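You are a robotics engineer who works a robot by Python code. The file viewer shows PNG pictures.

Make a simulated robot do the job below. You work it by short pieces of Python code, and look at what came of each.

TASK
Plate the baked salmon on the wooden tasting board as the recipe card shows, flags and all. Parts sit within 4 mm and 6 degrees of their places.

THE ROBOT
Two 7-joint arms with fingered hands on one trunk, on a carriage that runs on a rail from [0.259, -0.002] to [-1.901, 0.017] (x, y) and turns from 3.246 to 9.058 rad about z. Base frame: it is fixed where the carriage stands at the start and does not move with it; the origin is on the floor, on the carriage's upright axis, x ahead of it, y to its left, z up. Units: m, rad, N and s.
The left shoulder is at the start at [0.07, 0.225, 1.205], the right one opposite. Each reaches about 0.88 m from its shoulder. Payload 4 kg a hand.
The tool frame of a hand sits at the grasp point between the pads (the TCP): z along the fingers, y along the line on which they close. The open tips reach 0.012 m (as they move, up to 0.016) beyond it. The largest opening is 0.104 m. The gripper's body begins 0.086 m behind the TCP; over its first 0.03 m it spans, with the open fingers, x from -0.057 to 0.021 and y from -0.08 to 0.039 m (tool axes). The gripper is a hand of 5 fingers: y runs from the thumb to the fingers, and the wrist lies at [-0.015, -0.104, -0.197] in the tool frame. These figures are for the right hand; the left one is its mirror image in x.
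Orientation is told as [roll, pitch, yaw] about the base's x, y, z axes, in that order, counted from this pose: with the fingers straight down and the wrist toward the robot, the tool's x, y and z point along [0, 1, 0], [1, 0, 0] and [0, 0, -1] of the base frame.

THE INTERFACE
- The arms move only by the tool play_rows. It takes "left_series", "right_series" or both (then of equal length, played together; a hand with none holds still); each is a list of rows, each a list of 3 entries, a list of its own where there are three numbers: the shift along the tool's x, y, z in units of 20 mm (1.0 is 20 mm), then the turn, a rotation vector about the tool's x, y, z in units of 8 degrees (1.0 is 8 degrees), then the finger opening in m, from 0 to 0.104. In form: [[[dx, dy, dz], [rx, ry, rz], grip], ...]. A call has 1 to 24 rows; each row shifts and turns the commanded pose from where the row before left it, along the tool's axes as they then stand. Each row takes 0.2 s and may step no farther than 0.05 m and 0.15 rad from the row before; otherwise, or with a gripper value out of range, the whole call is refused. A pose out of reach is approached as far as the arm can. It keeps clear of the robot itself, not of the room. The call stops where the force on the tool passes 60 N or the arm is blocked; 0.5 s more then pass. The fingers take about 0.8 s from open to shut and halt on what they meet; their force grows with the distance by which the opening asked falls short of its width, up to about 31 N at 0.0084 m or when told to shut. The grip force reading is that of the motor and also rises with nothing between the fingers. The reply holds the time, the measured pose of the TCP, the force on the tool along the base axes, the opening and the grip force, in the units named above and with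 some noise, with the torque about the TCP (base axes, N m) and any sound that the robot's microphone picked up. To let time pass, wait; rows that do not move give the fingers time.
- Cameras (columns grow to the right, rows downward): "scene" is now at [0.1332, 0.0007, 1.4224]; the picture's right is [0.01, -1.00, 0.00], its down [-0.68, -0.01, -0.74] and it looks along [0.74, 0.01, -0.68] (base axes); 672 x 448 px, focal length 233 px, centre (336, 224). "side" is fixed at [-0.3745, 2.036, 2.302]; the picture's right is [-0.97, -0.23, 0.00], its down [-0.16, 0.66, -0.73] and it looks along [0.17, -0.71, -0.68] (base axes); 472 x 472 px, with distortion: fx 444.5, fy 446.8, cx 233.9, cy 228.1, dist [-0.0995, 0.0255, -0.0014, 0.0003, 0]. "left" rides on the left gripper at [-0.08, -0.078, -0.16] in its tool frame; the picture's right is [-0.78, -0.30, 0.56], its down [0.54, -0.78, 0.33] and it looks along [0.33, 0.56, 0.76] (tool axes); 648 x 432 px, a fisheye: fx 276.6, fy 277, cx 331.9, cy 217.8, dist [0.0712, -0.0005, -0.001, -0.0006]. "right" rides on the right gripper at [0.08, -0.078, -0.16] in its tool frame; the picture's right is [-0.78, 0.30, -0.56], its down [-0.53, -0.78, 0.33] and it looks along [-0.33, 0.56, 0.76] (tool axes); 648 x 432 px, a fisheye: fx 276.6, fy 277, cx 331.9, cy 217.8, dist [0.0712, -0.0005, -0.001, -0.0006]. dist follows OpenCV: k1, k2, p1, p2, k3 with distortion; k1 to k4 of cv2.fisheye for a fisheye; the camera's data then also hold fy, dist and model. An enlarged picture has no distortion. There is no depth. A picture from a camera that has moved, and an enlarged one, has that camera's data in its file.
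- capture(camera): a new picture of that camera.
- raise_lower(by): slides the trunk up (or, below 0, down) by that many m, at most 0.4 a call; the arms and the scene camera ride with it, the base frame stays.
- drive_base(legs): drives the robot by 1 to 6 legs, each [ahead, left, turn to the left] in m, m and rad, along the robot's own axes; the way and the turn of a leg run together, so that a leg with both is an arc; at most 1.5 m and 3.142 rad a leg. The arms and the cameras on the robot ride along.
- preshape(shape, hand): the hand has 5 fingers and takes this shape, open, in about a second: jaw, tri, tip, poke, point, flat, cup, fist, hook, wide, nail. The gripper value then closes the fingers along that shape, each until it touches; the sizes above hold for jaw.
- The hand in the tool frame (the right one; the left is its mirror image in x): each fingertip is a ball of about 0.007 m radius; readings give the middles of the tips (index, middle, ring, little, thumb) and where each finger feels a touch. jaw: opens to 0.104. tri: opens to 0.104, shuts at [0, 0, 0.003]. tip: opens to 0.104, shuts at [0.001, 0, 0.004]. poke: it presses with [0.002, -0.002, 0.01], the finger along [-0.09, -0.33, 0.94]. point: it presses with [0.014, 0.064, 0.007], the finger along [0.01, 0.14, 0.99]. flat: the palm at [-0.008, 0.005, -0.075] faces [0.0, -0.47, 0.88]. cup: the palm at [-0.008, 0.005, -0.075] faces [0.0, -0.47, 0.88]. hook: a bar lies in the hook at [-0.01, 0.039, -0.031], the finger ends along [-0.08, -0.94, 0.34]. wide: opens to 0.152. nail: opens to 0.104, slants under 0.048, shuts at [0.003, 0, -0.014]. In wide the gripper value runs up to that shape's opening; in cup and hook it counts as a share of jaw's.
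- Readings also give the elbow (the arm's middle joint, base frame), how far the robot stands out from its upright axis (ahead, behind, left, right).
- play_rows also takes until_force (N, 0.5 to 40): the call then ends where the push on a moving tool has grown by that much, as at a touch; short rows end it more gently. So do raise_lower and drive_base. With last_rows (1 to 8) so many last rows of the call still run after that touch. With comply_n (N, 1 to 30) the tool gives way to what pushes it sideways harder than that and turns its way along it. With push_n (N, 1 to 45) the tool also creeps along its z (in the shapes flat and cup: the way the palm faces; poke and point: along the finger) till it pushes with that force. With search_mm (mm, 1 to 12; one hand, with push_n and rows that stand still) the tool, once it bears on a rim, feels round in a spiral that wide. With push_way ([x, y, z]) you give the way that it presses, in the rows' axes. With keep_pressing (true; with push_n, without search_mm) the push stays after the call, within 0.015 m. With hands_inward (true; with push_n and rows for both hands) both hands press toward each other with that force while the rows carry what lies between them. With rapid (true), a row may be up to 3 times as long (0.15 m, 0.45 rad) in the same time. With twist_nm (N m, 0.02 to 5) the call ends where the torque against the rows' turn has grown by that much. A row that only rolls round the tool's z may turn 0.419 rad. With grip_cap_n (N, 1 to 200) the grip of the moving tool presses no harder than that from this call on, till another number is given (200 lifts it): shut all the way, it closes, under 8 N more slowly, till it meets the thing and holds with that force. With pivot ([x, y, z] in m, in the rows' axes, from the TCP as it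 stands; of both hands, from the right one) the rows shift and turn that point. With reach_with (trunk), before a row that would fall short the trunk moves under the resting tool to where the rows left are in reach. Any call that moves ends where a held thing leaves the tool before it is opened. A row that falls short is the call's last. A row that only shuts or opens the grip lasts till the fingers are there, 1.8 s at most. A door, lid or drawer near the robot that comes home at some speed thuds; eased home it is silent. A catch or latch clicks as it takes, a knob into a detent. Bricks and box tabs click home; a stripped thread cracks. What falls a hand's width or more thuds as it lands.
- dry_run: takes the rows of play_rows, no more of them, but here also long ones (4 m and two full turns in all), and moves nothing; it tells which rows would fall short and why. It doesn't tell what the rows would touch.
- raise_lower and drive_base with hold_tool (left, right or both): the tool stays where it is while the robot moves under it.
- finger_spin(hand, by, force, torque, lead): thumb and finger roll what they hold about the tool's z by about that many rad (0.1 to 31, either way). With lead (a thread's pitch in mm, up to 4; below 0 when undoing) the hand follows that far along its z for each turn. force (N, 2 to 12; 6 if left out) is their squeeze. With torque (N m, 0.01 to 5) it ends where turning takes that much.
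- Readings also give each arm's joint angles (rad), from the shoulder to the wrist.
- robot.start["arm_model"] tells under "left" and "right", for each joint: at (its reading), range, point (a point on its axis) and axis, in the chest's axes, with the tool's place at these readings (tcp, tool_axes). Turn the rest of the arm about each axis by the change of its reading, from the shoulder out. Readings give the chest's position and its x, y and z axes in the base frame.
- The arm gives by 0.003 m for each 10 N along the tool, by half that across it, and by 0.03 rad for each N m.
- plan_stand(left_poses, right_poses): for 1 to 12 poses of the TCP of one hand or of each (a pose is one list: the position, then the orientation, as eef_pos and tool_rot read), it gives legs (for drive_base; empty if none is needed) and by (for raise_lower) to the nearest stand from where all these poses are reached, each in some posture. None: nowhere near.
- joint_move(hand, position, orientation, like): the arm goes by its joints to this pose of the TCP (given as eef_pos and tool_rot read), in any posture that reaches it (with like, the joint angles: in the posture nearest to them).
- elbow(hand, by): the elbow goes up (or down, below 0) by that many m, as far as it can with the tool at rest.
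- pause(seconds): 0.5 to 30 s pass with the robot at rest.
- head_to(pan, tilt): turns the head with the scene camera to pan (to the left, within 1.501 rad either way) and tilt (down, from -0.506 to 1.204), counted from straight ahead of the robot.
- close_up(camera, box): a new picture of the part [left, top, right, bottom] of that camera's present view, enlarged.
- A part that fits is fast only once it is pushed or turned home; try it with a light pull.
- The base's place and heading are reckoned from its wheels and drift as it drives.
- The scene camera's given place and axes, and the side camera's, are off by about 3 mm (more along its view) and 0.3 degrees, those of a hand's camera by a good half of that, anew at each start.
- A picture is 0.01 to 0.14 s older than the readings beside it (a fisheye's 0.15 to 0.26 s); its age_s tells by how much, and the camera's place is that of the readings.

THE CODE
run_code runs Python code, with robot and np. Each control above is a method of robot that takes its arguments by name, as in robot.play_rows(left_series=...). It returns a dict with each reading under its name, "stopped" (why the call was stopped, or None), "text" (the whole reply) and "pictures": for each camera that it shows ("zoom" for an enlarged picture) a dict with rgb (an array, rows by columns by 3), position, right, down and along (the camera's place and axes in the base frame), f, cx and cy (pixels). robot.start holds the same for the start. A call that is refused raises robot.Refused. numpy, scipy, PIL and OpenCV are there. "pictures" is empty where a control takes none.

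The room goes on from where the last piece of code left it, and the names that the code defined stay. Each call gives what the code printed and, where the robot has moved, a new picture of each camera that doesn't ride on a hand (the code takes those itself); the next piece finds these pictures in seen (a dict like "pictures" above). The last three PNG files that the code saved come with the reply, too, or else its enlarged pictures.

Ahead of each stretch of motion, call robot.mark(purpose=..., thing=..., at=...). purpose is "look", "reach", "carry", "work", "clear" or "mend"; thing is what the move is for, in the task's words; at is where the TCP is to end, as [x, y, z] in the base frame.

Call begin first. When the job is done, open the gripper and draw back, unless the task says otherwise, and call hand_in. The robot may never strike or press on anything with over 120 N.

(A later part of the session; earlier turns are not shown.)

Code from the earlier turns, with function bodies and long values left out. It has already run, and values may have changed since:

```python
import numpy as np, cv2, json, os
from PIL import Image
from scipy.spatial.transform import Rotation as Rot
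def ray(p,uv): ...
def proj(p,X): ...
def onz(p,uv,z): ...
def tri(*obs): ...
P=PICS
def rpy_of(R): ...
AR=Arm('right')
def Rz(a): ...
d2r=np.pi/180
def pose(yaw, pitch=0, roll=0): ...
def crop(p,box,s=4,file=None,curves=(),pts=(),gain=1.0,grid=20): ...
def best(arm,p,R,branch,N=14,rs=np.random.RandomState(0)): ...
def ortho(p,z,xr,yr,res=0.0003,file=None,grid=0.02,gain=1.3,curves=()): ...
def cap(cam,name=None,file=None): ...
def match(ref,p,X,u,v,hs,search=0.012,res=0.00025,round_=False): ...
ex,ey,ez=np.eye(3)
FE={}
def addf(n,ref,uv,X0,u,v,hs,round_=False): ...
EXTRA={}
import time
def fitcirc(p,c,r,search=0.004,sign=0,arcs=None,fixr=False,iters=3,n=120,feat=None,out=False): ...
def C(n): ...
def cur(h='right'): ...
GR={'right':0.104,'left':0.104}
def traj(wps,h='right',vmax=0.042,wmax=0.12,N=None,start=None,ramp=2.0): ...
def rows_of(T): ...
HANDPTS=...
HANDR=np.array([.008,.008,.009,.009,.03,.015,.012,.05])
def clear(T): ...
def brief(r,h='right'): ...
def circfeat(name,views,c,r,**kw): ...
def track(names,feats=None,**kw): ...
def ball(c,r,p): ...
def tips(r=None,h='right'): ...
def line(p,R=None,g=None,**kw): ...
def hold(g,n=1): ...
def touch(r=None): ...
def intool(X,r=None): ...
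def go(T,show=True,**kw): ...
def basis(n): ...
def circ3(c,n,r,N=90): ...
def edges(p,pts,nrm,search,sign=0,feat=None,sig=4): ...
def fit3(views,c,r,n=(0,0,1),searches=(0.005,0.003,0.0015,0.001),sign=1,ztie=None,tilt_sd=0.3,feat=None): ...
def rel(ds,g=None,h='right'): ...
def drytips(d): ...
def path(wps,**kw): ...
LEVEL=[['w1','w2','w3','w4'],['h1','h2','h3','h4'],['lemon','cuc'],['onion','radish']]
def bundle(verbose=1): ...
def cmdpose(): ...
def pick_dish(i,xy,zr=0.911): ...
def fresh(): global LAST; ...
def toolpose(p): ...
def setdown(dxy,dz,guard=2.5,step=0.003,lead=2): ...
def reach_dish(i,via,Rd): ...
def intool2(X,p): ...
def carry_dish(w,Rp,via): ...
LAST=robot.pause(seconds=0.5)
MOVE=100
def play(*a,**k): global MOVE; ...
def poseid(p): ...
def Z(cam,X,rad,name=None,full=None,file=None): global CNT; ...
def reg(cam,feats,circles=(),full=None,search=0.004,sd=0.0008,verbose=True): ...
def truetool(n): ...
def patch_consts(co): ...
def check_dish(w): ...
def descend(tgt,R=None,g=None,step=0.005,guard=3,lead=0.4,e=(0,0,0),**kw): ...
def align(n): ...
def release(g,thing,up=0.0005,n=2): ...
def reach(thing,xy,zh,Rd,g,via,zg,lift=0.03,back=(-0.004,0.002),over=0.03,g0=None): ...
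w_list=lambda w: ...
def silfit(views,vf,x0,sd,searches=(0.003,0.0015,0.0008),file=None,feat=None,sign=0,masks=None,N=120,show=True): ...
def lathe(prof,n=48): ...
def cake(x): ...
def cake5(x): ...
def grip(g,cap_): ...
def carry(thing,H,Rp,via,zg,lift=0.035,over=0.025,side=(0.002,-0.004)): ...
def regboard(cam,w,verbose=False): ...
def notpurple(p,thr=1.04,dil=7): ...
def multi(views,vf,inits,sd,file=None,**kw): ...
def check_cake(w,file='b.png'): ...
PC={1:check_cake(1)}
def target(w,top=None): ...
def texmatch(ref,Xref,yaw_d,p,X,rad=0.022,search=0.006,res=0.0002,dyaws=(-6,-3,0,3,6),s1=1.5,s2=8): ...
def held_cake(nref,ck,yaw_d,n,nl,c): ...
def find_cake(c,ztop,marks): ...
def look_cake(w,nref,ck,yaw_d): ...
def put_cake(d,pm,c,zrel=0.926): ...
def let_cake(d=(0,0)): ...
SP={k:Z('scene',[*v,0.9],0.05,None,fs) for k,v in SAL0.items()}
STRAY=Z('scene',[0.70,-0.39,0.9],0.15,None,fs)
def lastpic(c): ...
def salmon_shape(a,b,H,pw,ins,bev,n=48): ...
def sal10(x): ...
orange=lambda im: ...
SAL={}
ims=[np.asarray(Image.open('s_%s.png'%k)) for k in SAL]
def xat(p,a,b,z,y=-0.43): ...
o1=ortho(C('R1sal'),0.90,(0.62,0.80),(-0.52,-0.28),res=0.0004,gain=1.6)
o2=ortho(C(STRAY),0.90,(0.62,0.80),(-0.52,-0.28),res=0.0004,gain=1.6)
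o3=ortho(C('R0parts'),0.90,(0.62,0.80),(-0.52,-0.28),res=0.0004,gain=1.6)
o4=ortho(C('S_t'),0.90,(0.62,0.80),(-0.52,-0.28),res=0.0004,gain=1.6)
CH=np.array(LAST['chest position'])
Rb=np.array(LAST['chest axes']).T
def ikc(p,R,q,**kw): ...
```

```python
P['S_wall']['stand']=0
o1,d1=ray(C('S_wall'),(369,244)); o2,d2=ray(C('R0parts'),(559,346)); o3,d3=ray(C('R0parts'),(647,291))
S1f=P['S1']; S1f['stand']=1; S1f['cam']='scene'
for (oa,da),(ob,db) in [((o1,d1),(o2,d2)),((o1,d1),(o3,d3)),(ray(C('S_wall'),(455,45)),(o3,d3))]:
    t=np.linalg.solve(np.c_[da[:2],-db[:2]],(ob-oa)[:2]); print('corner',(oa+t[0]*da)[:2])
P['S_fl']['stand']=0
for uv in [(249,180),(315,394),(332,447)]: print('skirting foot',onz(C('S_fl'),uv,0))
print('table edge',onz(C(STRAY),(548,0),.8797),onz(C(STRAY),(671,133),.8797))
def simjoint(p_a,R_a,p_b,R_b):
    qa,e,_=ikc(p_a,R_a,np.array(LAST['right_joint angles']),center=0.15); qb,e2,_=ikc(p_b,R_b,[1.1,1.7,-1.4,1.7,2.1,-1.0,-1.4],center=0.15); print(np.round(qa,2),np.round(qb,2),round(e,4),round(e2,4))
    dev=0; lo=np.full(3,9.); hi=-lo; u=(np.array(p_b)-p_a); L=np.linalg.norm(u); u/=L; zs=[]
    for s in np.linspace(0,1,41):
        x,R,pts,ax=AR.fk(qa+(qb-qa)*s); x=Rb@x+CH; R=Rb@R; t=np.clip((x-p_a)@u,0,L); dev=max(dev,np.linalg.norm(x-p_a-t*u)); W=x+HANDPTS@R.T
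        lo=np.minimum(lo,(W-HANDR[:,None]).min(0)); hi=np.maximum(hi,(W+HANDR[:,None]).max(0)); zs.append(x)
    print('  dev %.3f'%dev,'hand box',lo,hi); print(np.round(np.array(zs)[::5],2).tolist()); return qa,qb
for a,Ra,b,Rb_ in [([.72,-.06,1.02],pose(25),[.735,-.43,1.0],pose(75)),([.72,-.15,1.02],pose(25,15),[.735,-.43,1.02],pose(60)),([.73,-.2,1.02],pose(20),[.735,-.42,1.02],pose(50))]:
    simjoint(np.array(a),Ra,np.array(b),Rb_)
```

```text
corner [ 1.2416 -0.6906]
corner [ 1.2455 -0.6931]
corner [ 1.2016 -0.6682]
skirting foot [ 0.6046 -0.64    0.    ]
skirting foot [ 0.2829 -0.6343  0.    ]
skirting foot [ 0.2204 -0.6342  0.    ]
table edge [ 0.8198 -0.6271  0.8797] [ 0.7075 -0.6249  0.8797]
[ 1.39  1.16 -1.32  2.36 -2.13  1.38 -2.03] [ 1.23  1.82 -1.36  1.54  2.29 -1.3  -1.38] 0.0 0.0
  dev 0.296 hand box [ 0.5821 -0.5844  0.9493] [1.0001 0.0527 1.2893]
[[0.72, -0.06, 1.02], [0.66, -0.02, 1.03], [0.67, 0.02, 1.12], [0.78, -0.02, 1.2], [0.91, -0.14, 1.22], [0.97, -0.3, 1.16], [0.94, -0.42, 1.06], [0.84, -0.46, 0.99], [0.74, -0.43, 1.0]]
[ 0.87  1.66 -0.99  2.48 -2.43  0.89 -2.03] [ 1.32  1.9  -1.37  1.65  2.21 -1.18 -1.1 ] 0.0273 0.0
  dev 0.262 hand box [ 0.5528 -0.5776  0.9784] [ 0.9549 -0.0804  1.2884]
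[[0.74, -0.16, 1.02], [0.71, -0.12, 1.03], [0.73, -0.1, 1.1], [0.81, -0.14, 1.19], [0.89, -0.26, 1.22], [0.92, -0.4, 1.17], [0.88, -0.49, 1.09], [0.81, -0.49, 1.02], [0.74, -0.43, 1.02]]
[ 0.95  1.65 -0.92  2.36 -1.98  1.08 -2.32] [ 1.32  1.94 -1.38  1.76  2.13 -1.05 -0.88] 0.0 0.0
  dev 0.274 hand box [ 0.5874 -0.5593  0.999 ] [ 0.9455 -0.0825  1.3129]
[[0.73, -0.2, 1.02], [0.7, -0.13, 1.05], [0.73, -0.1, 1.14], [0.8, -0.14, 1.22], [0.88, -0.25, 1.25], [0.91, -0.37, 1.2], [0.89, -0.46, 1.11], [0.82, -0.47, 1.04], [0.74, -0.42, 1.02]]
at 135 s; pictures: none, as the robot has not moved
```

```python
def jpath(qa,qb):
    X=[];lo=np.full(3,9.); hi=-lo
    for s in np.linspace(0,1,31):
        x,R,pts,ax=AR.fk(qa+(qb-qa)*s); x=Rb@x+CH; W=x+HANDPTS@(Rb@R).T; lo=np.minimum(lo,(W-HANDR[:,None]).min(0)); hi=np.maximum(hi,(W+HANDR[:,None]).max(0)); X.append(x)
    X=np.array(X); u=X[-1]-X[0]; L=np.linalg.norm(u); u/=L; t=np.clip((X-X[0])@u,0,L); dev=np.linalg.norm(X-X[0]-np.outer(t,u),axis=1).max()
    return dev,np.linalg.norm(np.diff(X,axis=0),axis=1).sum(),X[:,2].min()-min(X[0,2],X[-1,2]),lo,hi
q0=np.array(LAST['right_joint angles']); out=[]
As=[(np.array(a),yw,pt) for a in ([.73,-.06,1.02],[.75,-.12,1.04],[.78,-.10,1.05]) for yw,pt in ((25,0),(35,10),(30,25))]
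Bs=[]
for b in ([.735,-.42,1.0],[.76,-.40,1.03],[.80,-.40,1.03]):
    for yw in (15,35,55):
        for seed in ([0.7,1.9,-1.3,2.1,1.2,-.5,.4],[1.6,2.0,-2.0,2.0,1.2,-.5,.4],[1.0,1.6,-1.0,2.0,1.5,-.8,0]):
            qb,e,el=ikc(b,pose(yw),seed)
            if e<1e-3 and qb[5]<-0.2: Bs.append((b,yw,qb,el))
for a,yw,pt in As:
    qa,e,_=ikc(a,pose(yw,pt),q0)
    if e>1e-3: continue
    for b,ywb,qb,el in Bs:
        dev,L,sink,lo,hi=jpath(qa,qb); out.append((dev,L,sink,a,yw,pt,qa,b,ywb,qb,el,lo,hi))
out.sort(key=lambda t:t[0]+0.3*t[1])
for o in out[:10]: print('dev %.3f L %.2f sink %.3f'%o[:3],o[3],o[4],o[5],np.round(o[6],1),'->',o[7],o[8],np.round(o[9],1),np.round(o[10],2),np.round(o[11],2),np.round(o[12],2))
print()
for o in [o for o in out if o[5]==0][:5]: print('dev %.3f L %.2f sink %.3f'%o[:3],o[3],o[4],o[5],np.round(o[6],1),'->',o[7],o[8],np.round(o[9],1),np.round(o[10],2),np.round(o[11],2),np.round(o[12],2))
```

```text
dev 0.131 L 0.61 sink 0.000 [ 0.75 -0.12  1.04] 30 25 [ 1.   1.6 -1.1  2.5 -2.6  0.8 -2. ] -> [0.735, -0.42, 1.0] 15 [ 0.8  2.1 -1.2  2.   1.8 -0.5 -0. ] [ 0.35 -0.51  1.32] [ 0.55 -0.51  0.99] [ 0.87 -0.08  1.25]
dev 0.129 L 0.65 sink 0.000 [ 0.78 -0.1   1.05] 30 25 [ 1.   1.5 -1.1  2.4 -2.5  0.8 -2.1] -> [0.735, -0.42, 1.0] 15 [ 0.8  2.1 -1.2  2.   1.8 -0.5 -0. ] [ 0.35 -0.51  1.32] [ 0.58 -0.51  0.99] [ 0.88 -0.05  1.25]
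dev 0.149 L 0.64 sink 0.000 [ 0.75 -0.12  1.04] 30 25 [ 1.   1.6 -1.1  2.5 -2.6  0.8 -2. ] -> [0.735, -0.42, 1.0] 15 [ 0.9  2.1 -1.2  2.   1.8 -0.6  0. ] [ 0.34 -0.52  1.3 ] [ 0.55 -0.51  0.99] [ 0.88 -0.07  1.25]
dev 0.153 L 0.64 sink -0.004 [ 0.75 -0.12  1.04] 30 25 [ 1.   1.6 -1.1  2.5 -2.6  0.8 -2. ] -> [0.76, -0.4, 1.03] 15 [ 0.8  2.1 -1.   2.   1.8 -0.6  0.1] [ 0.36 -0.52  1.31] [ 0.55 -0.49  1.  ] [ 0.9  -0.07  1.28]
dev 0.147 L 0.67 sink 0.000 [ 0.78 -0.1   1.05] 30 25 [ 1.   1.5 -1.1  2.4 -2.5  0.8 -2.1] -> [0.735, -0.42, 1.0] 15 [ 0.9  2.1 -1.2  2.   1.8 -0.6  0. ] [ 0.34 -0.52  1.3 ] [ 0.58 -0.51  0.99] [ 0.89 -0.05  1.26]
dev 0.152 L 0.66 sink 0.000 [ 0.78 -0.1   1.05] 30 25 [ 1.   1.5 -1.1  2.4 -2.5  0.8 -2.1] -> [0.76, -0.4, 1.03] 15 [ 0.8  2.1 -1.   2.   1.8 -0.6  0.1] [ 0.36 -0.52  1.31] [ 0.58 -0.49  1.01] [ 0.9  -0.05  1.28]
dev 0.161 L 0.69 sink 0.000 [ 0.75 -0.12  1.04] 35 10 [ 1.1  1.5 -1.1  2.3 -2.1  1.  -2.4] -> [0.735, -0.42, 1.0] 15 [ 0.8  2.1 -1.2  2.   1.8 -0.5 -0. ] [ 0.35 -0.51  1.32] [ 0.59 -0.51  0.99] [ 0.88 -0.05  1.28]
dev 0.157 L 0.71 sink 0.000 [ 0.78 -0.1   1.05] 35 10 [ 1.2  1.4 -1.1  2.2 -2.   1.  -2.5] -> [0.735, -0.42, 1.0] 15 [ 0.8  2.1 -1.2  2.   1.8 -0.5 -0. ] [ 0.35 -0.51  1.32] [ 0.59 -0.51  0.99] [ 0.89 -0.03  1.28]
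dev 0.172 L 0.67 sink -0.001 [ 0.75 -0.12  1.04] 30 25 [ 1.   1.6 -1.1  2.5 -2.6  0.8 -2. ] -> [0.8, -0.4, 1.03] 15 [ 0.8  1.9 -0.9  1.9  1.7 -0.7  0.1] [ 0.4  -0.52  1.29] [ 0.55 -0.49  1.  ] [ 0.93 -0.06  1.28]
dev 0.174 L 0.67 sink -0.000 [ 0.75 -0.12  1.04] 30 25 [ 1.   1.6 -1.1  2.5 -2.6  0.8 -2. ] -> [0.76, -0.4, 1.03] 15 [ 1.   2.  -1.1  2.   1.7 -0.7  0.1] [ 0.36 -0.53  1.29] [ 0.55 -0.49  1.  ] [ 0.91 -0.06  1.28]

dev 0.160 L 0.78 sink 0.000 [ 0.78 -0.1   1.05] 25 0 [ 1.3  1.2 -1.1  2.2 -2.   1.4 -2.3] -> [0.735, -0.42, 1.0] 15 [ 0.8  2.1 -1.2  2.   1.8 -0.5 -0. ] [ 0.35 -0.51  1.32] [ 0.59 -0.51  0.99] [ 0.9  -0.01  1.3 ]
dev 0.166 L 0.77 sink 0.000 [ 0.75 -0.12  1.04] 25 0 [ 1.2  1.3 -1.1  2.3 -2.   1.3 -2.3] -> [0.735, -0.42, 1.0] 15 [ 0.8  2.1 -1.2  2.   1.8 -0.5 -0. ] [ 0.35 -0.51  1.32] [ 0.59 -0.51  0.99] [ 0.89 -0.03  1.29]
dev 0.164 L 0.81 sink 0.000 [ 0.73 -0.06  1.02] 25 0 [ 1.2  1.1 -1.1  2.3 -2.2  1.4 -2.1] -> [0.735, -0.42, 1.0] 15 [ 0.8  2.1 -1.2  2.   1.8 -0.5 -0. ] [ 0.35 -0.51  1.32] [ 0.58 -0.51  0.97] [0.88 0.01 1.27]
dev 0.176 L 0.80 sink 0.000 [ 0.78 -0.1   1.05] 25 0 [ 1.3  1.2 -1.1  2.2 -2.   1.4 -2.3] -> [0.735, -0.42, 1.0] 15 [ 0.9  2.1 -1.2  2.   1.8 -0.6  0. ] [ 0.34 -0.52  1.3 ] [ 0.59 -0.51  0.99] [ 0.9  -0.01  1.3 ]
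dev 0.182 L 0.79 sink 0.000 [ 0.75 -0.12  1.04] 25 0 [ 1.2  1.3 -1.1  2.3 -2.   1.3 -2.3] -> [0.735, -0.42, 1.0] 15 [ 0.9  2.1 -1.2  2.   1.8 -0.6  0. ] [ 0.34 -0.52  1.3 ] [ 0.59 -0.51  0.99] [ 0.9  -0.02  1.29]
at 135 s; pictures: none, as the robot has not moved
```

```python
p0,Rc=cmdpose(); robot.mark(purpose='reach',thing='soy salmon',at=[0.7375,-0.432,0.90])
r=go(path([(p0+[0,0,0.025],Rc,0.057),([0.75,-0.12,1.03],pose(30,15),0.07)]))
qa=np.array(LAST['right_joint angles']); qb,e,el=ikc([.735,-.42,1.0],pose(15),[0.7,1.9,-1.3,2.1,1.2,-.5,.4]); print(qb,jpath(qa,qb))
assert jpath(qa,qb)[0]<0.19
try:
    LAST=robot.joint_move(hand='right',position=[.735,-.42,1.0],orientation=[0,0,15*d2r],like=[float(v) for v in qb]); MOVE+=1; brief(LAST)
except robot.Refused as ex_: print('refused',ex_)
PC[4]=check_cake(4)
fr=cap('right',file='a.png')
```

```text
rows 6 {'card': 0.171, 'wall': 0.381, 'back': 0.356} every row is in reach
t=136.3 stopped: None | pos [0.7493, -0.1192, 1.0283] rpy [ -0.1 -15.   29.9] F [0.0, 0.2, 0.5] w 0.0708 gf 0.0 
   q [1.056, 1.504, -1.089, 2.419, -2.306, 0.93, -2.203] el [0.4993, -0.5012, 1.194] chest z 1.2047
    right joints allow a turn about the tool's z of: [5.585, -0.349]
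[ 0.7849  2.1122 -1.1666  2.0046  1.8283 -0.5063 -0.0331] (np.float64(0.14652086044604973), np.float64(0.6707976280258847), np.float64(0.0), array([ 0.5759, -0.5114,  0.9878]), array([ 0.874 , -0.0564,  1.2538]))
t=142.0 stopped: None | pos [0.7356, -0.4207, 1.0003] rpy [ 0.1  0.  14.9] F [-0.4, 0.7, -0.1] w 0.0709 gf 0.0 
   q [0.803, 2.103, -1.178, 1.998, 1.826, -0.515, -0.038] el [0.3478, -0.5153, 1.3207] chest z 1.2061
[(array([ 0.7215, -0.0386,  0.9143]), np.float64(0.0277), 'n=61/63 rms=0.13'), (array([ 0.7216, -0.0398,  0.9143]), np.float64(0.028), 'n=42/64 rms=0.16')]
dish 4 off [-0.7  0.6 18.6] cake [ 0.7209 -0.039   0.9161 -0.0038 -0.0042] inl [107, 76]/[108, 83] off well [-0.1 -2. ] off dish [ 0.7 -2.5]
at 142 s; pictures: scene, side, b.png, a.png
```

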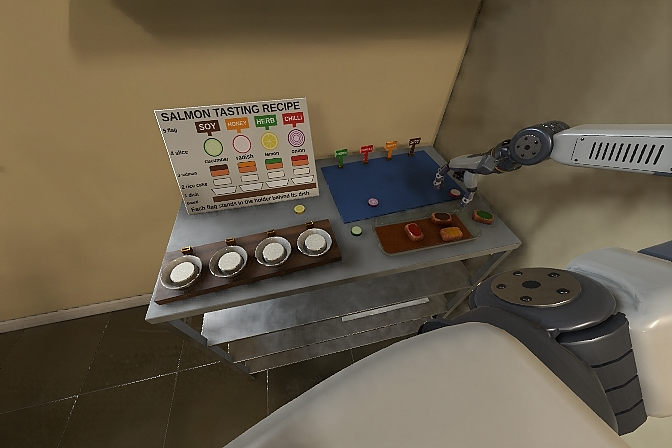

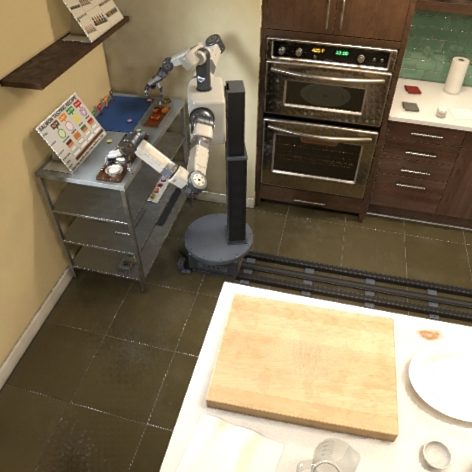

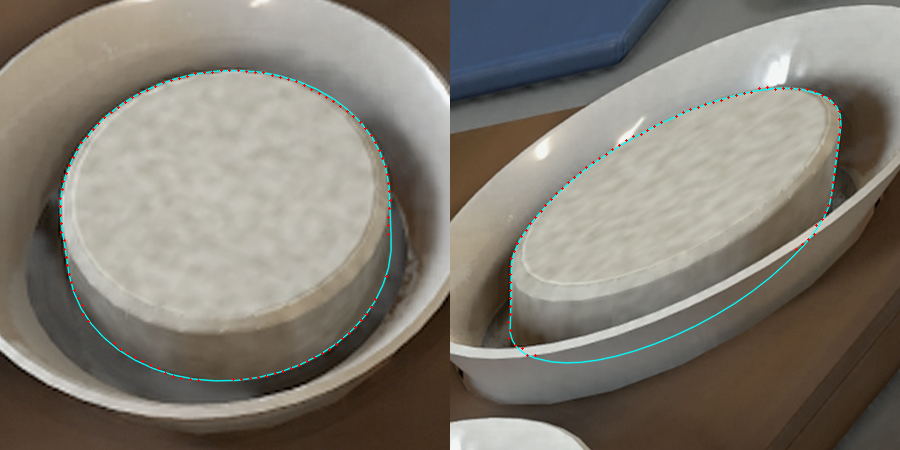

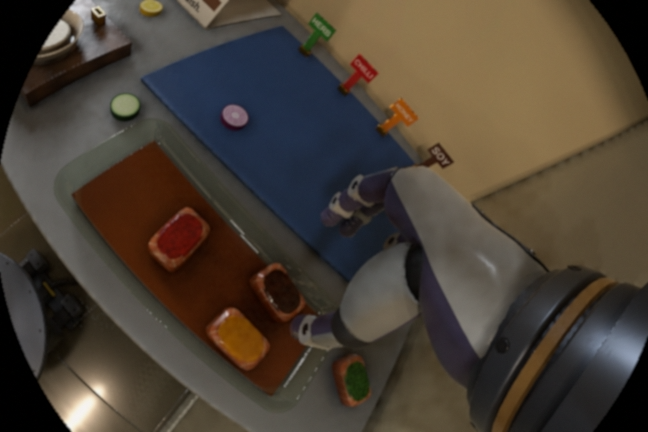

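```python
fr=reg('right',['onion','cuc','lemon','fherb','fchilli','fhoney','fsoy','h4'])
RP={k:Z('right',SAL[k][:3]-[0,0,0.01],0.042,None,fr) for k in SAL}; RT=Z('right',[0.71,-0.42,0.9],0.09,None,fr)
x,inf=silfit([C(RP['chilli']),C(SP['chilli']),C('R1sal')],sal10,np.r_[SAL['chilli'][:4],.028,.018,.0215,5.5,.003,.005],[.004,.004,.004,.1,.001,.001,.002,1,.001,.001],searches=(0.002,0.001,0.0007),feat=orange,file='b.png'); print(x,inf); SH=x[4:]
def sal4(x): return salmon_shape(*SH)@Rz(x[3]).T+x[:3]
def sal6(x): return salmon_shape(*SH)@(Rot.from_rotvec([x[4],x[5],0]).as_matrix()@Rz(x[3])).T+x[:3]
ims=[]
for k in SAL:
    x0=SAL[k][:4].copy(); x0[2]=0.9012 if k=='herb' else 0.906
    x,inf=silfit([C(RP[k]),C(SP[k])],sal4,x0,[.004,.004,.002,.1],searches=(0.002,0.001,0.0007),feat=orange,file='c.png'); ims.append(np.asarray(Image.open('c.png'))); SAL[k]=x; print(k,x[:3],round(x[3]/d2r,1),inf)
Image.fromarray(np.vstack([np.hstack(ims[:2]),np.hstack(ims[2:])])).resize((1400,700)).save('c.png')
ortho(C(RT),0.906,(0.62,0.80),(-0.53,-0.34),res=0.00025,gain=1.7,grid=0.01,file='a.png')
```

```text
reg right ['onion', 'cuc', 'lemon', 'fherb', 'fchilli', 'fhoney', 'fsoy'] shift(base) mm [-0.9 -1.1 -0.1] res [0.2 0.3 0.3 0.2 0.3 0.2 0.2]
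[ 0.706  -0.3265  0.9021  1.6337  0.0282  0.0182  0.0174  5.9041  0.0011  0.0064] inl [118, 120, 119]/[120, 120, 120]
chilli [ 0.706  -0.3264  0.9021] 93.7 inl [117, 119]/[120, 120]
herb [ 0.7195 -0.5696  0.9009] -37.7 inl [75, 80]/[120, 120]
honey [ 0.6777 -0.4298  0.9036] -5.7 inl [98, 62]/[118, 93]
soy [ 0.7378 -0.4328  0.9014] -14.5 inl [115, 108]/[120, 120]
at 142 s; pictures: b.png, c.png, a.png
```

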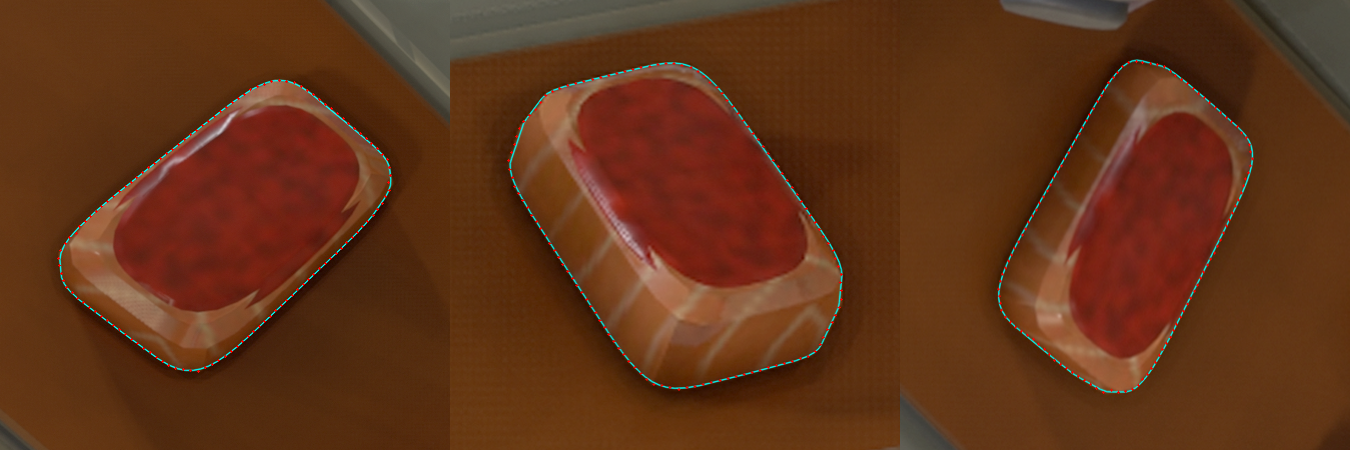

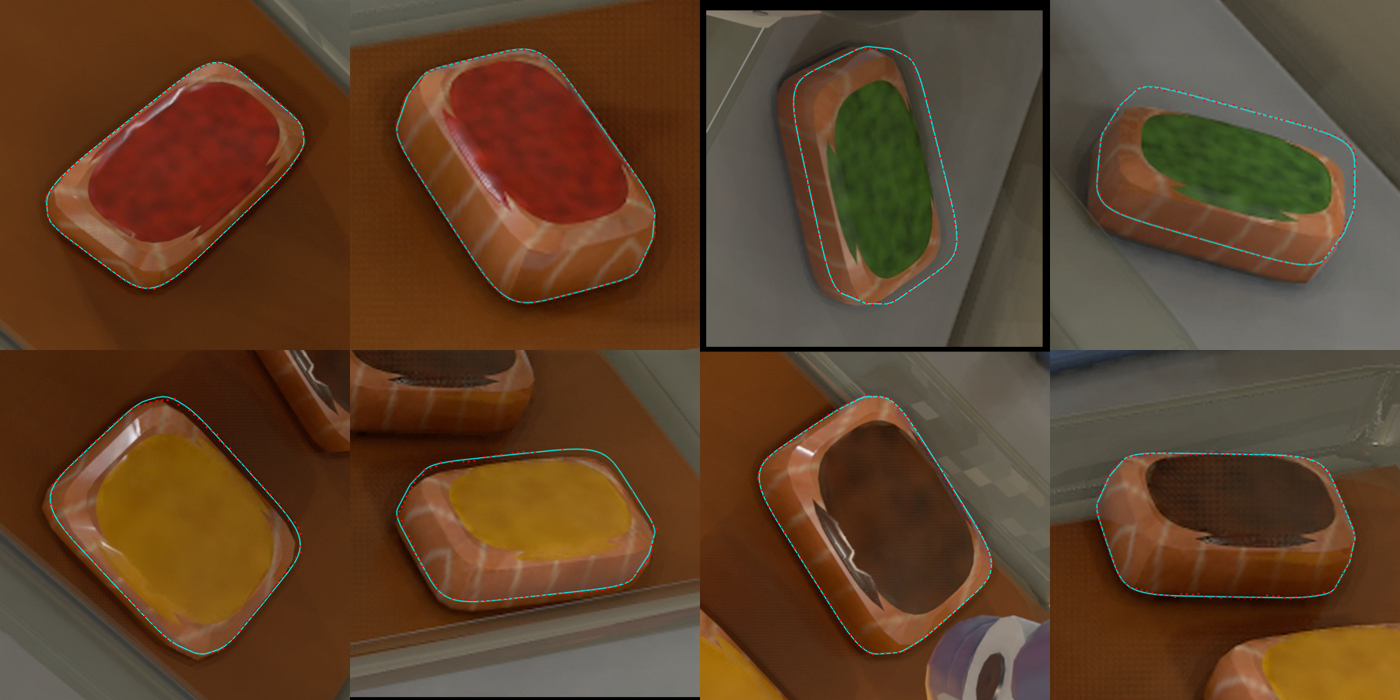

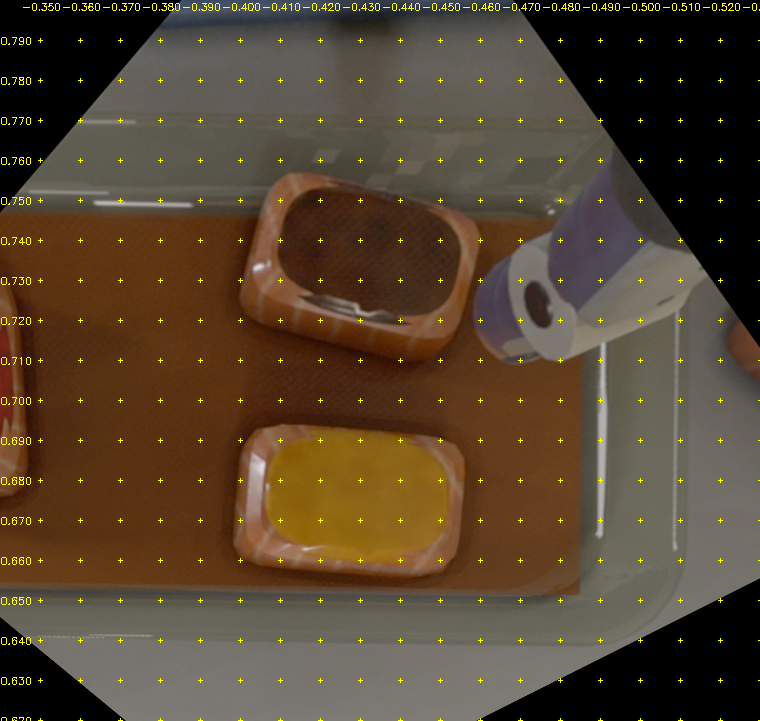

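```python
ims=[]
for k in ('herb','honey','soy'):
    x0=SAL[k][:4].copy(); x0[2]=0.8968 if k=='herb' else 0.9018
    if k=='herb': x0[:2]=[0.7195,-0.5705]
    x,inf=silfit([C(RP[k]),C(SP[k])],sal4,x0,[.004,.004,.001,.1],searches=(0.003,0.0015,0.0007),feat=orange,file='c.png'); ims.append(np.asarray(Image.open('c.png'))); SAL[k]=x; print(k,x[:3],round(x[3]/d2r,1),inf)
Image.fromarray(np.hstack(ims[:2])).resize((1400,350)).save('c.png')
for k in ('chilli','herb'):
    X0=SAL[k][:3]+[0,0,0.003]; a=texmatch(C(RP[k]),X0,0,C(SP[k]),X0,rad=0.012,dyaws=(0,)); X,e=tri((C(RP[k]),proj(C(RP[k]),X0)[0]),(C(SP[k]),proj(C(SP[k]),a[1])[0])); print(k,a[0],X,e)
```

```text
herb [ 0.7178 -0.5681  0.8961] -37.4 inl [112, 74]/[120, 120]
honey [ 0.6765 -0.4298  0.9015] -5.0 inl [116, 105]/[120, 120]
soy [ 0.7378 -0.4328  0.9014] -14.5 inl [114, 110]/[120, 120]
chilli 0.9586567282676697 [ 0.706  -0.3265  0.905 ] [8.272873504010936e-05, 8.27287350401169e-05]
herb 0.9754445552825928 [ 0.7179 -0.5681  0.8989] [0.00014858207682039246, 0.00014858207682028244]
at 142 s; pictures: c.png
```

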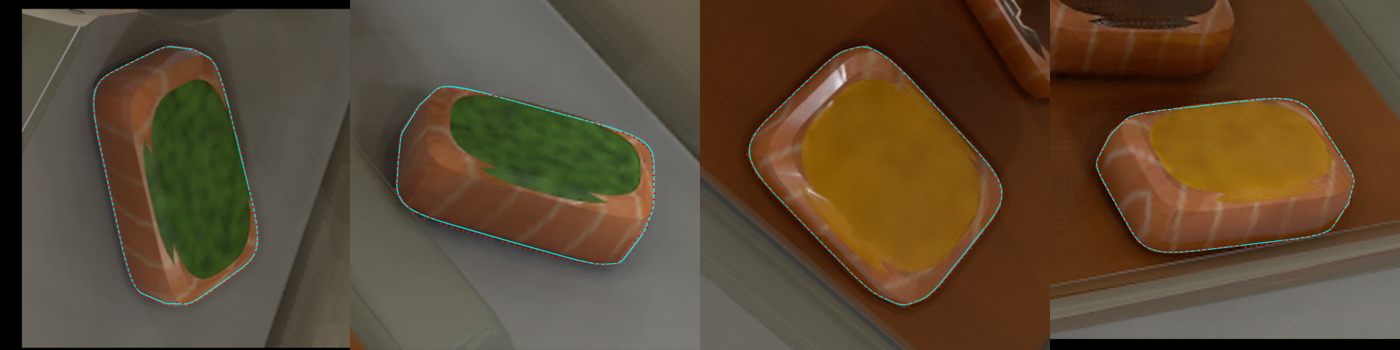

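```python
def salgrasp(k,yawoff,shift=0.0):
    x=SAL[k]; R=pose(x[3]/d2r+yawoff); return x[:3]+R@[shift,0.0005,0]+[0,0,-0.001],R
g,Rg=salgrasp('soy',90,0.0035); print(g)
r=go(path([(g+[0,0,0.03],Rg,0.067)])); time.sleep(0.8)
def find_sal(k,marks):
    fr=reg('right',marks); n=Z('right',SAL[k][:3]-[0,0,0.008],0.045,None,fr); pm,Rm=truetool(n); pc,Rc=cmdpose()
    x,inf=silfit([C(n)],sal4,SAL[k],[.003,.003,.0003,.05],searches=(0.002,0.001,0.0007),feat=orange,masks=[notpurple(C(n))],file='a.png')
    print(k,x[:3],round(x[3]/d2r,1),inf,'vs before',(x[:3]-SAL[k][:3])*1000,'tool-cmd',(pm-pc)*1000,np.round((rpy_of(Rm)-rpy_of(Rc))/d2r,1)); return n,x,pm-pc
nref,x,e=find_sal('soy',['onion','cuc','lemon','fherb','fchilli','fhoney','radish','h4'])
Z('scene',g,0.06,None,None,'b.png')
```

```text
[ 0.7345 -0.4314  0.9004]
rows 11 {'card': 0.34, 'wall': 0.054, 'back': 0.355} every row is in reach
t=144.7 stopped: None | pos [0.7344, -0.4325, 0.9308] rpy [-0.2 -0.1 75.7] F [-0.7, 0.7, -0.3] w 0.068 gf 0.0 
   q [1.176, 1.775, -1.51, 1.503, 2.365, -1.147, -1.548] el [0.4185, -0.5274, 1.2241] chest z 1.2061
    right joints allow a turn about the tool's z of: [0.873, -1.92]
   reg right ['fherb', 'fchilli', 'radish'] shift(base) mm [ 0.9 -1.1 -1.9] res [0.3 0.1 0.2]
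soy [ 0.7381 -0.4333  0.9011] -14.3 inl [103]/[114] vs before [ 0.3384 -0.4924 -0.2881] tool-cmd [ 1.3409 -3.3153 -1.4377] [-0.2 -0.3  0.1]
at 145 s; pictures: scene, side, a.png, b.png
```

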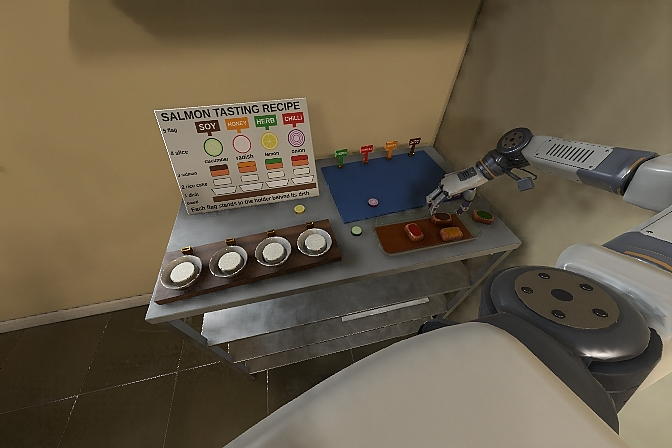

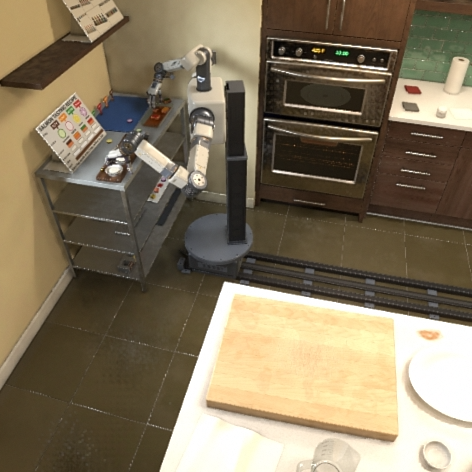

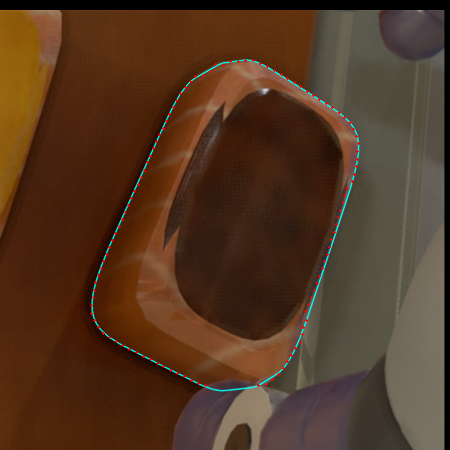

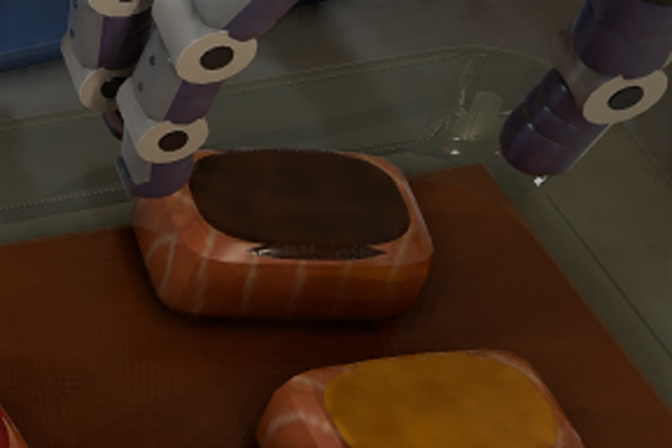

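```python
for k in ('pd1','pd2','pd3','pd4'): FE[k]['obs']={}
if ['pd1','pd2','pd3','pd4'] in LEVEL: LEVEL.remove(['pd1','pd2','pd3','pd4'])
old={k:f['X'].copy() for k,f in FE.items()}; t=time.time(); D=bundle(); print(time.time()-t)
print('shift of marks mm',{k:np.round((FE[k]['X']-old[k])*1000,1).tolist() for k in ('h1','h4','w1','w4','onion','radish','fsoy','fherb')})
E_=np.array([v for k,v in EXTRA.items() if k[0]=='right']); print(len(E_),np.round(E_.mean(0)*1000,2),np.round(E_.std(0)*1000,2))
pm=truetool(nref)[0]; print('tool',pm,'cmd',cmdpose()[0],'read',cur()[0])
x,inf=silfit([C(nref)],sal4,SAL['soy'],[.003,.003,.0003,.05],searches=(0.002,0.001,0.0007),feat=orange,masks=[notpurple(C(nref))]); print(x,inf,SAL['soy'])
```

```text
scene [ 1.1 -2.6 -5.2  0.8 -3.3 -0.6] +- [0.6 0.9 1.  0.8 0.7 0.6]
left [0.6 0.2 1.  2.7 1.4 0.4] +- [0.8 0.6 1.  0.9 0.7 0.6]
right [-0.5 -0.3  2.4  1.1 -1.5 -1.5] +- [0.6 0.5 0.9 0.6 0.6 0.6]
lemon    [ 0.8834 -0.0137  0.8878] n=15 
onion    [ 0.8544 -0.253   0.8957] n=8 
cuc      [ 0.757  -0.1675  0.8879] n=18 
radish   [ 0.8349 -0.541   0.8957] n=7 
h1       [0.7742 0.2957 0.9161] n=21 L0board:0.5
h2       [0.78   0.1858 0.9163] n=32 
h3       [0.7863 0.0763 0.9163] n=38 
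h4       [ 0.792  -0.0338  0.9163] n=35 
fherb    [ 1.0717 -0.1991  0.9505] n=12 
fchilli  [ 1.0772 -0.2991  0.9504] n=8 
fhoney   [ 1.0824 -0.3991  0.9505] n=9 
fsoy     [ 1.088  -0.4995  0.9498] n=8 
dish1    [ 0.9959 -0.191   0.9112] n=4 
w2       [0.7103 0.1832 0.9005] n=5 
w4       [ 0.7209 -0.037   0.9005] n=6 
w1       [0.7051 0.2933 0.9005] n=3 
w3       [0.7155 0.0731 0.9005] n=4 
dish2    [ 1.0015 -0.2988  0.9112] n=3 
dish3    [ 1.0077 -0.4072  0.9112] n=3 
dish4    [ 1.0134 -0.5151  0.9111] n=3 
2.9930360317230225
shift of marks mm {'h1': [-0.1, -0.2, 0.0], 'h4': [-0.0, 0.1, 0.2], 'w1': [-0.1, -0.2, 0.3], 'w4': [-0.2, 0.0, 0.3], 'onion': [-0.3, 0.5, 0.4], 'radish': [-0.2, 0.8, 0.3], 'fsoy': [-0.2, 0.7, -0.2], 'fherb': [-0.5, 0.5, 0.1]}
25 [ 0.   -0.02  0.02  0.01 -0.05  0.12] [0.62 0.72 0.72 0.22 0.5  0.94]
tool [ 0.7359 -0.4341  0.9294] cmd [ 0.7342 -0.4316  0.9309] read [ 0.7344 -0.4325  0.9308]
[ 0.7384 -0.4326  0.9007 -0.2501] inl [101]/[114] [ 0.7378 -0.4328  0.9014 -0.2524]
at 145 s; pictures: scene, side
```

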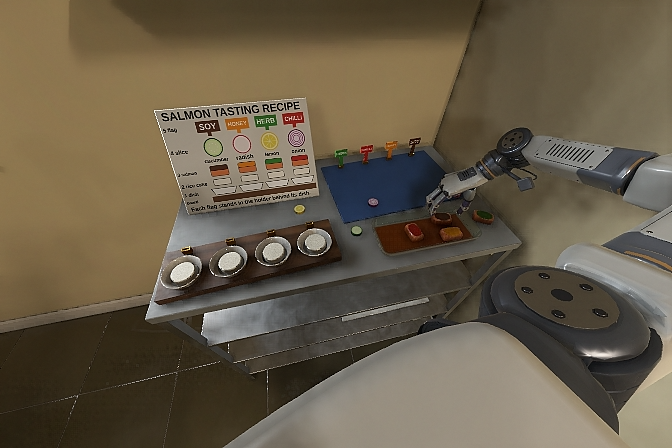

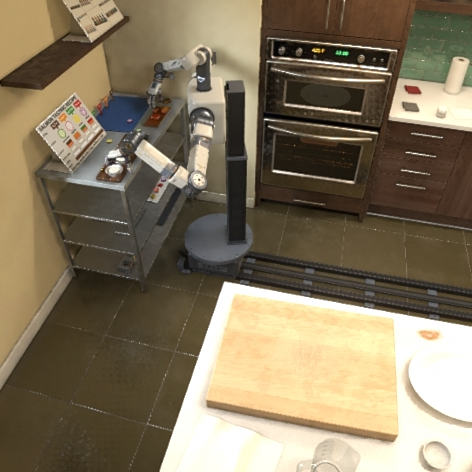

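```python
pc=cmdpose()[0]
r=descend(pc+[-0.0005,0.0018,-0.030]); assert not r['stopped']
grip(0.04,8)
BY=2.72
def sal_target(w): return (FE['w%d'%w]['X'][:2]+PC[w][:2])/2
def look_sal(w,yaw0,c0=None,file='a.png'):
    fr=regboard('right',w,True); fl=regboard('left',w); pc=cmdpose()[0]; n=Z('right',pc-[0,0,0.008],0.05,None,fr); nl=Z('left',pc-[0,0,0.008],0.05,None,fl); pm=truetool(n)[0]
    c0=pm+[0,0,0.001] if c0 is None else pm+c0
    x,inf=silfit([C(n),C(nl)],sal6,np.r_[c0,yaw0*d2r,0,0],[.004,.004,.003,.1,.1,.1],searches=(0.004,0.002,0.001,0.0007),feat=orange,masks=[notpurple(C(n)),notpurple(C(nl))],file=file)
    nn=Rot.from_rotvec([x[4],x[5],0]).apply(ez); foot=x[:3]-SH[2]*nn
    print('salmon',x[:3],'yaw %.1f tilt %.1f %.1f'%tuple(x[3:]/d2r),inf,'rel tool',np.round((x[:3]-pm)*1000,1),'tool-cmd',np.round((pm-pc)*1000,1),'foot z %.4f'%foot[2],'trim',np.round((sal_target(w)-foot[:2])*1000,1))
    return x,foot,pm,pc
Rp=pose(BY+90); T1=sal_target(1); H=np.r_[T1,0.947]+Rp@[0.0033,0.0005,0]
carry('soy salmon',H,Rp,[[0.725,-0.2,0.985],[0.71,0.17,0.985]],0.932,lift=0.045,over=0.02,side=(0.001,-0.012))
x,foot,pm,pc=look_sal(1,BY,np.array([0.003,0,0.001]))
```

```text
t=146.5 stopped: None | pos [0.734, -0.4277, 0.9002] rpy [-0.1 -0.1 75.5] F [0.1, -0.9, -0.7] w 0.068 gf 0.1 
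   q [1.148, 1.744, -1.571, 1.487, 2.402, -1.075, -1.604] el [0.4296, -0.5263, 1.2212] chest z 1.2061
    right joints allow a turn about the tool's z of: [0.873, -1.92]
   read-target mm [ 0.3  2.1 -0.7]
t=147.7 stopped: None | pos [0.7338, -0.4279, 0.9003] rpy [-0.1 -0.1 75.5] F [-0.2, -0.3, -0.3] w 0.0504 gf 8.3 
   q [1.15, 1.744, -1.573, 1.487, 2.402, -1.073, -1.604] el [0.4296, -0.5263, 1.2212] chest z 1.2061
    right_mean force: [-0.07, 0.31, -0.15] / right_touch: [[0.009, 0.027, 0.0041], [-0.008, 0.0269, 0.0035], -, -, [0.0005, -0.029, 0.0026]] / right joints allow a turn about the tool's z of: [0.873, -1.92]
   tips [0.0094, 0.0336, 0.0041] [-0.0078, 0.0315, 0.0045] [-0.0001, -0.034, 0.0029] {'right_touch': [[0.009, 0.027, 0.0041], [-0.008, 0.0269, 0.0035], None, None, [0.0005, -0.029, 0.0026]]}
rows 21 {'card': 0.218, 'wall': 0.055, 'back': 0.358} every row is in reach
t=153.1 stopped: None | pos [0.7004, 0.2933, 0.9469] rpy [-0.1 -0.1 92.5] F [0.3, -0.1, -0.9] w 0.0501 gf 7.6 
   q [1.34, 0.178, -1.428, 1.388, 1.407, -0.984, -0.129] el [0.6812, -0.1283, 1.1289] chest z 1.2059
    right_touch: [[0.0086, 0.0269, 0.0048], [-0.0081, 0.0269, 0.0031], -, -, [0.0002, -0.0295, 0.0038]] / right joints allow a turn about the tool's z of: [2.269, -1.222]
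   tips [0.0084, 0.0324, 0.0035] [-0.0078, 0.0315, 0.0045] [-0.0001, -0.034, 0.0029] {'right_touch': [[0.0086, 0.0269, 0.0048], [-0.0081, 0.0269, 0.0031], None, None, [0.0002, -0.0295, 0.0038]]}
    pd2 n=81/120 rms=0.13 [-0.6 -0.4]
   reg right ['pd2'] shift(base) mm [0.4 0.3 0.2] res [0.1]
salmon [0.7051 0.2933 0.9497] yaw 1.6 tilt -0.3 3.9 inl [63, 79]/[74, 84] rel tool [3.9 0.1 2.4] tool-cmd [-0.2 -0.2  0.3] foot z 0.9323 trim [ 1.  -0.6]
at 153 s; pictures: scene, side, a.png
```

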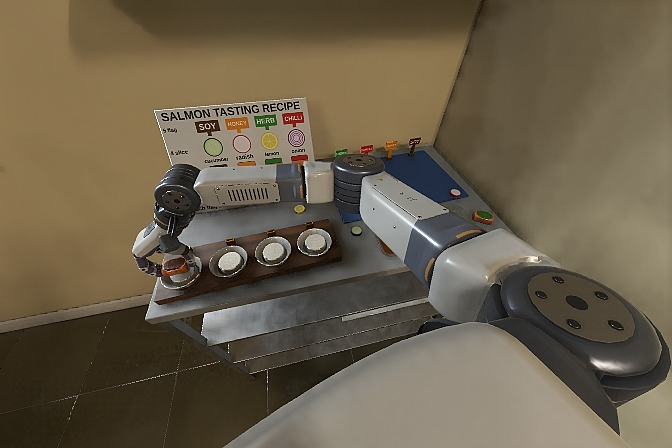

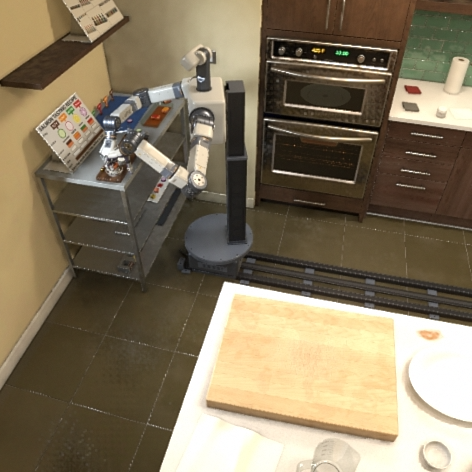

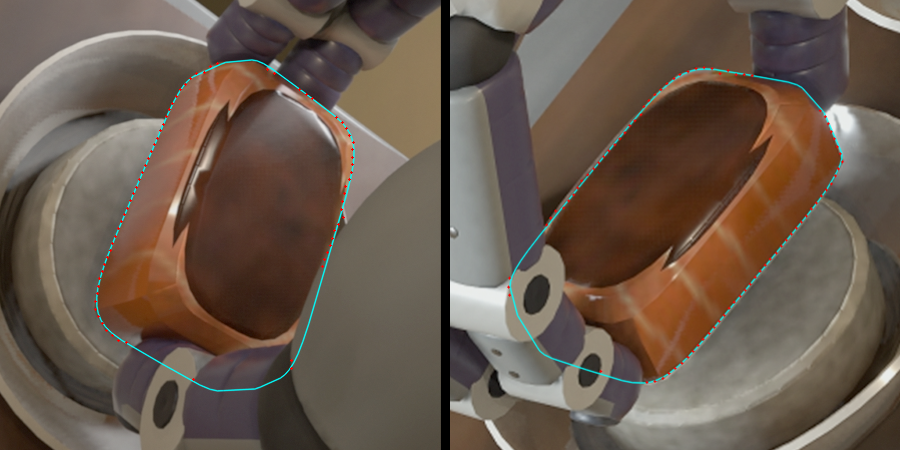

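```python
def look_sal(w,yaw0,c0=None,file='a.png',cams=('right','left','scene'),x0=None):
    pc=cmdpose()[0]; vs=[]
    for cam in cams:
        f_=regboard(cam,w,cam=='right'); vs.append(Z(cam,pc-[0,0,0.008],0.05,None,f_))
    pm=truetool(vs[0])[0]; c0=pm+[0,0,0.001] if c0 is None else pm+c0
    x,inf=silfit([C(v) for v in vs],sal6,np.r_[c0,yaw0*d2r,0,0] if x0 is None else x0,[.004,.004,.003,.1,.1,.1],searches=(0.003,0.002,0.001,0.0007),feat=orange,masks=[notpurple(C(v)) for v in vs],file=file)
    nn=Rot.from_rotvec([x[4],x[5],0]).apply(ez); foot=x[:3]-SH[2]*nn
    print('salmon',x[:3],'yaw %.1f tilt %.1f %.1f'%tuple(x[3:]/d2r),inf,'rel tool',np.round((x[:3]-pm)*1000,1),'tool-cmd',np.round((pm-pc)*1000,1),'foot z %.4f'%foot[2],'trim',np.round((sal_target(w)-foot[:2])*1000,1))
    return x,foot,pm,pc
def put(d,dyaw,drop,pivot,over=0.003,guard=2.0):
    """trim sideways and in yaw about the held thing, then down till it bears"""
    pc,Rc=cmdpose(); Q=Rz(dyaw); t=pc+np.r_[d,0]+(Q-np.eye(3))@(pc-pivot)
    a=max(drop-0.005,0.001); n1=max(2,int(np.ceil(a/0.005))); X=[pc]; R=[Rc]
    for i in range(1,n1+1):
        s=min(1,i/2); X.append(pc+(t-pc)*s-[0,0,a*i/n1]); R.append(Rz(dyaw*s)@Rc)
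    n2=int(np.ceil((drop-a+over)/0.002))
    for i in range(1,n2+1): X.append(t-[0,0,a+(drop-a+over)*i/n2]); R.append(Q@Rc)
    r=play(rows_of((np.array(X),np.array(R),np.full(len(X),GR['right']))),until_force=guard); touch(); time.sleep(0.5); return r
x,foot,pm,pc=look_sal(1,BY,x0=x)
r=put(sal_target(1)-foot[:2]+0.4*(pm-pc)[:2],BY*d2r-x[3],foot[2]-0.916,x[:3])
x,foot,pm,pc=look_sal(1,BY,x[:3]-pm,file='b.png')
```

```text
pd2 n=81/120 rms=0.16 [-0.1  0. ]
   reg right ['pd2'] shift(base) mm [0.4 0.3 0.2] res [0.1]
salmon [0.7053 0.2933 0.9498] yaw 1.7 tilt -0.6 4.3 inl [63, 75, 62]/[74, 80, 83] rel tool [4.  0.1 2.4] tool-cmd [-0.2 -0.2  0.3] foot z 0.9324 trim [ 1.  -0.5]
t=155.1 stopped: stopped in row 7 (right hand): the force on the tool changed by as much as was asked; the commanded pose now lies on the row's line, as far along as the tool got | pos [0.7021, 0.2925, 0.9339] rpy [-0.1 -0.1 93.4] F [0.5, -0.8, 0.1] w 0.0501 gf 8.2 
   q [1.314, 0.175, -1.429, 1.365, 1.408, -0.97, -0.175] el [0.6755, -0.1272, 1.1254] chest z 1.2059
    right_touch: [[0.0087, 0.0265, 0.0043], [-0.0082, 0.0271, 0.0038], -, -, [0.0, -0.0295, 0.0025]] / right joints allow a turn about the tool's z of: [2.269, -1.222] / stopped in row 7 (right hand): the force on the tool changed by as much as was asked; the commanded pose now lies on the row's line, as far along as the tool got
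   tips [0.0084, 0.0324, 0.0035] [-0.0078, 0.0315, 0.0045] [-0.0001, -0.034, 0.0029] {'right_touch': [[0.0087, 0.0265, 0.0043], [-0.0082, 0.0271, 0.0038], None, None, [0.0, -0.0295, 0.0025]]}
    pd2 n=81/120 rms=0.44 [0.1 0.9]
   reg right ['pd2'] shift(base) mm [-0.2 -0.8  0.1] res [0.1]
salmon [0.7066 0.293  0.9364] yaw 3.3 tilt 0.9 0.7 inl [53, 69, 72]/[77, 85, 82] rel tool [ 3.8 -0.2  1.5] tool-cmd [0.1 0.4 2.8] foot z 0.9189 trim [-1.4 -0.7]
at 155 s; pictures: scene, side, a.png, b.png
```

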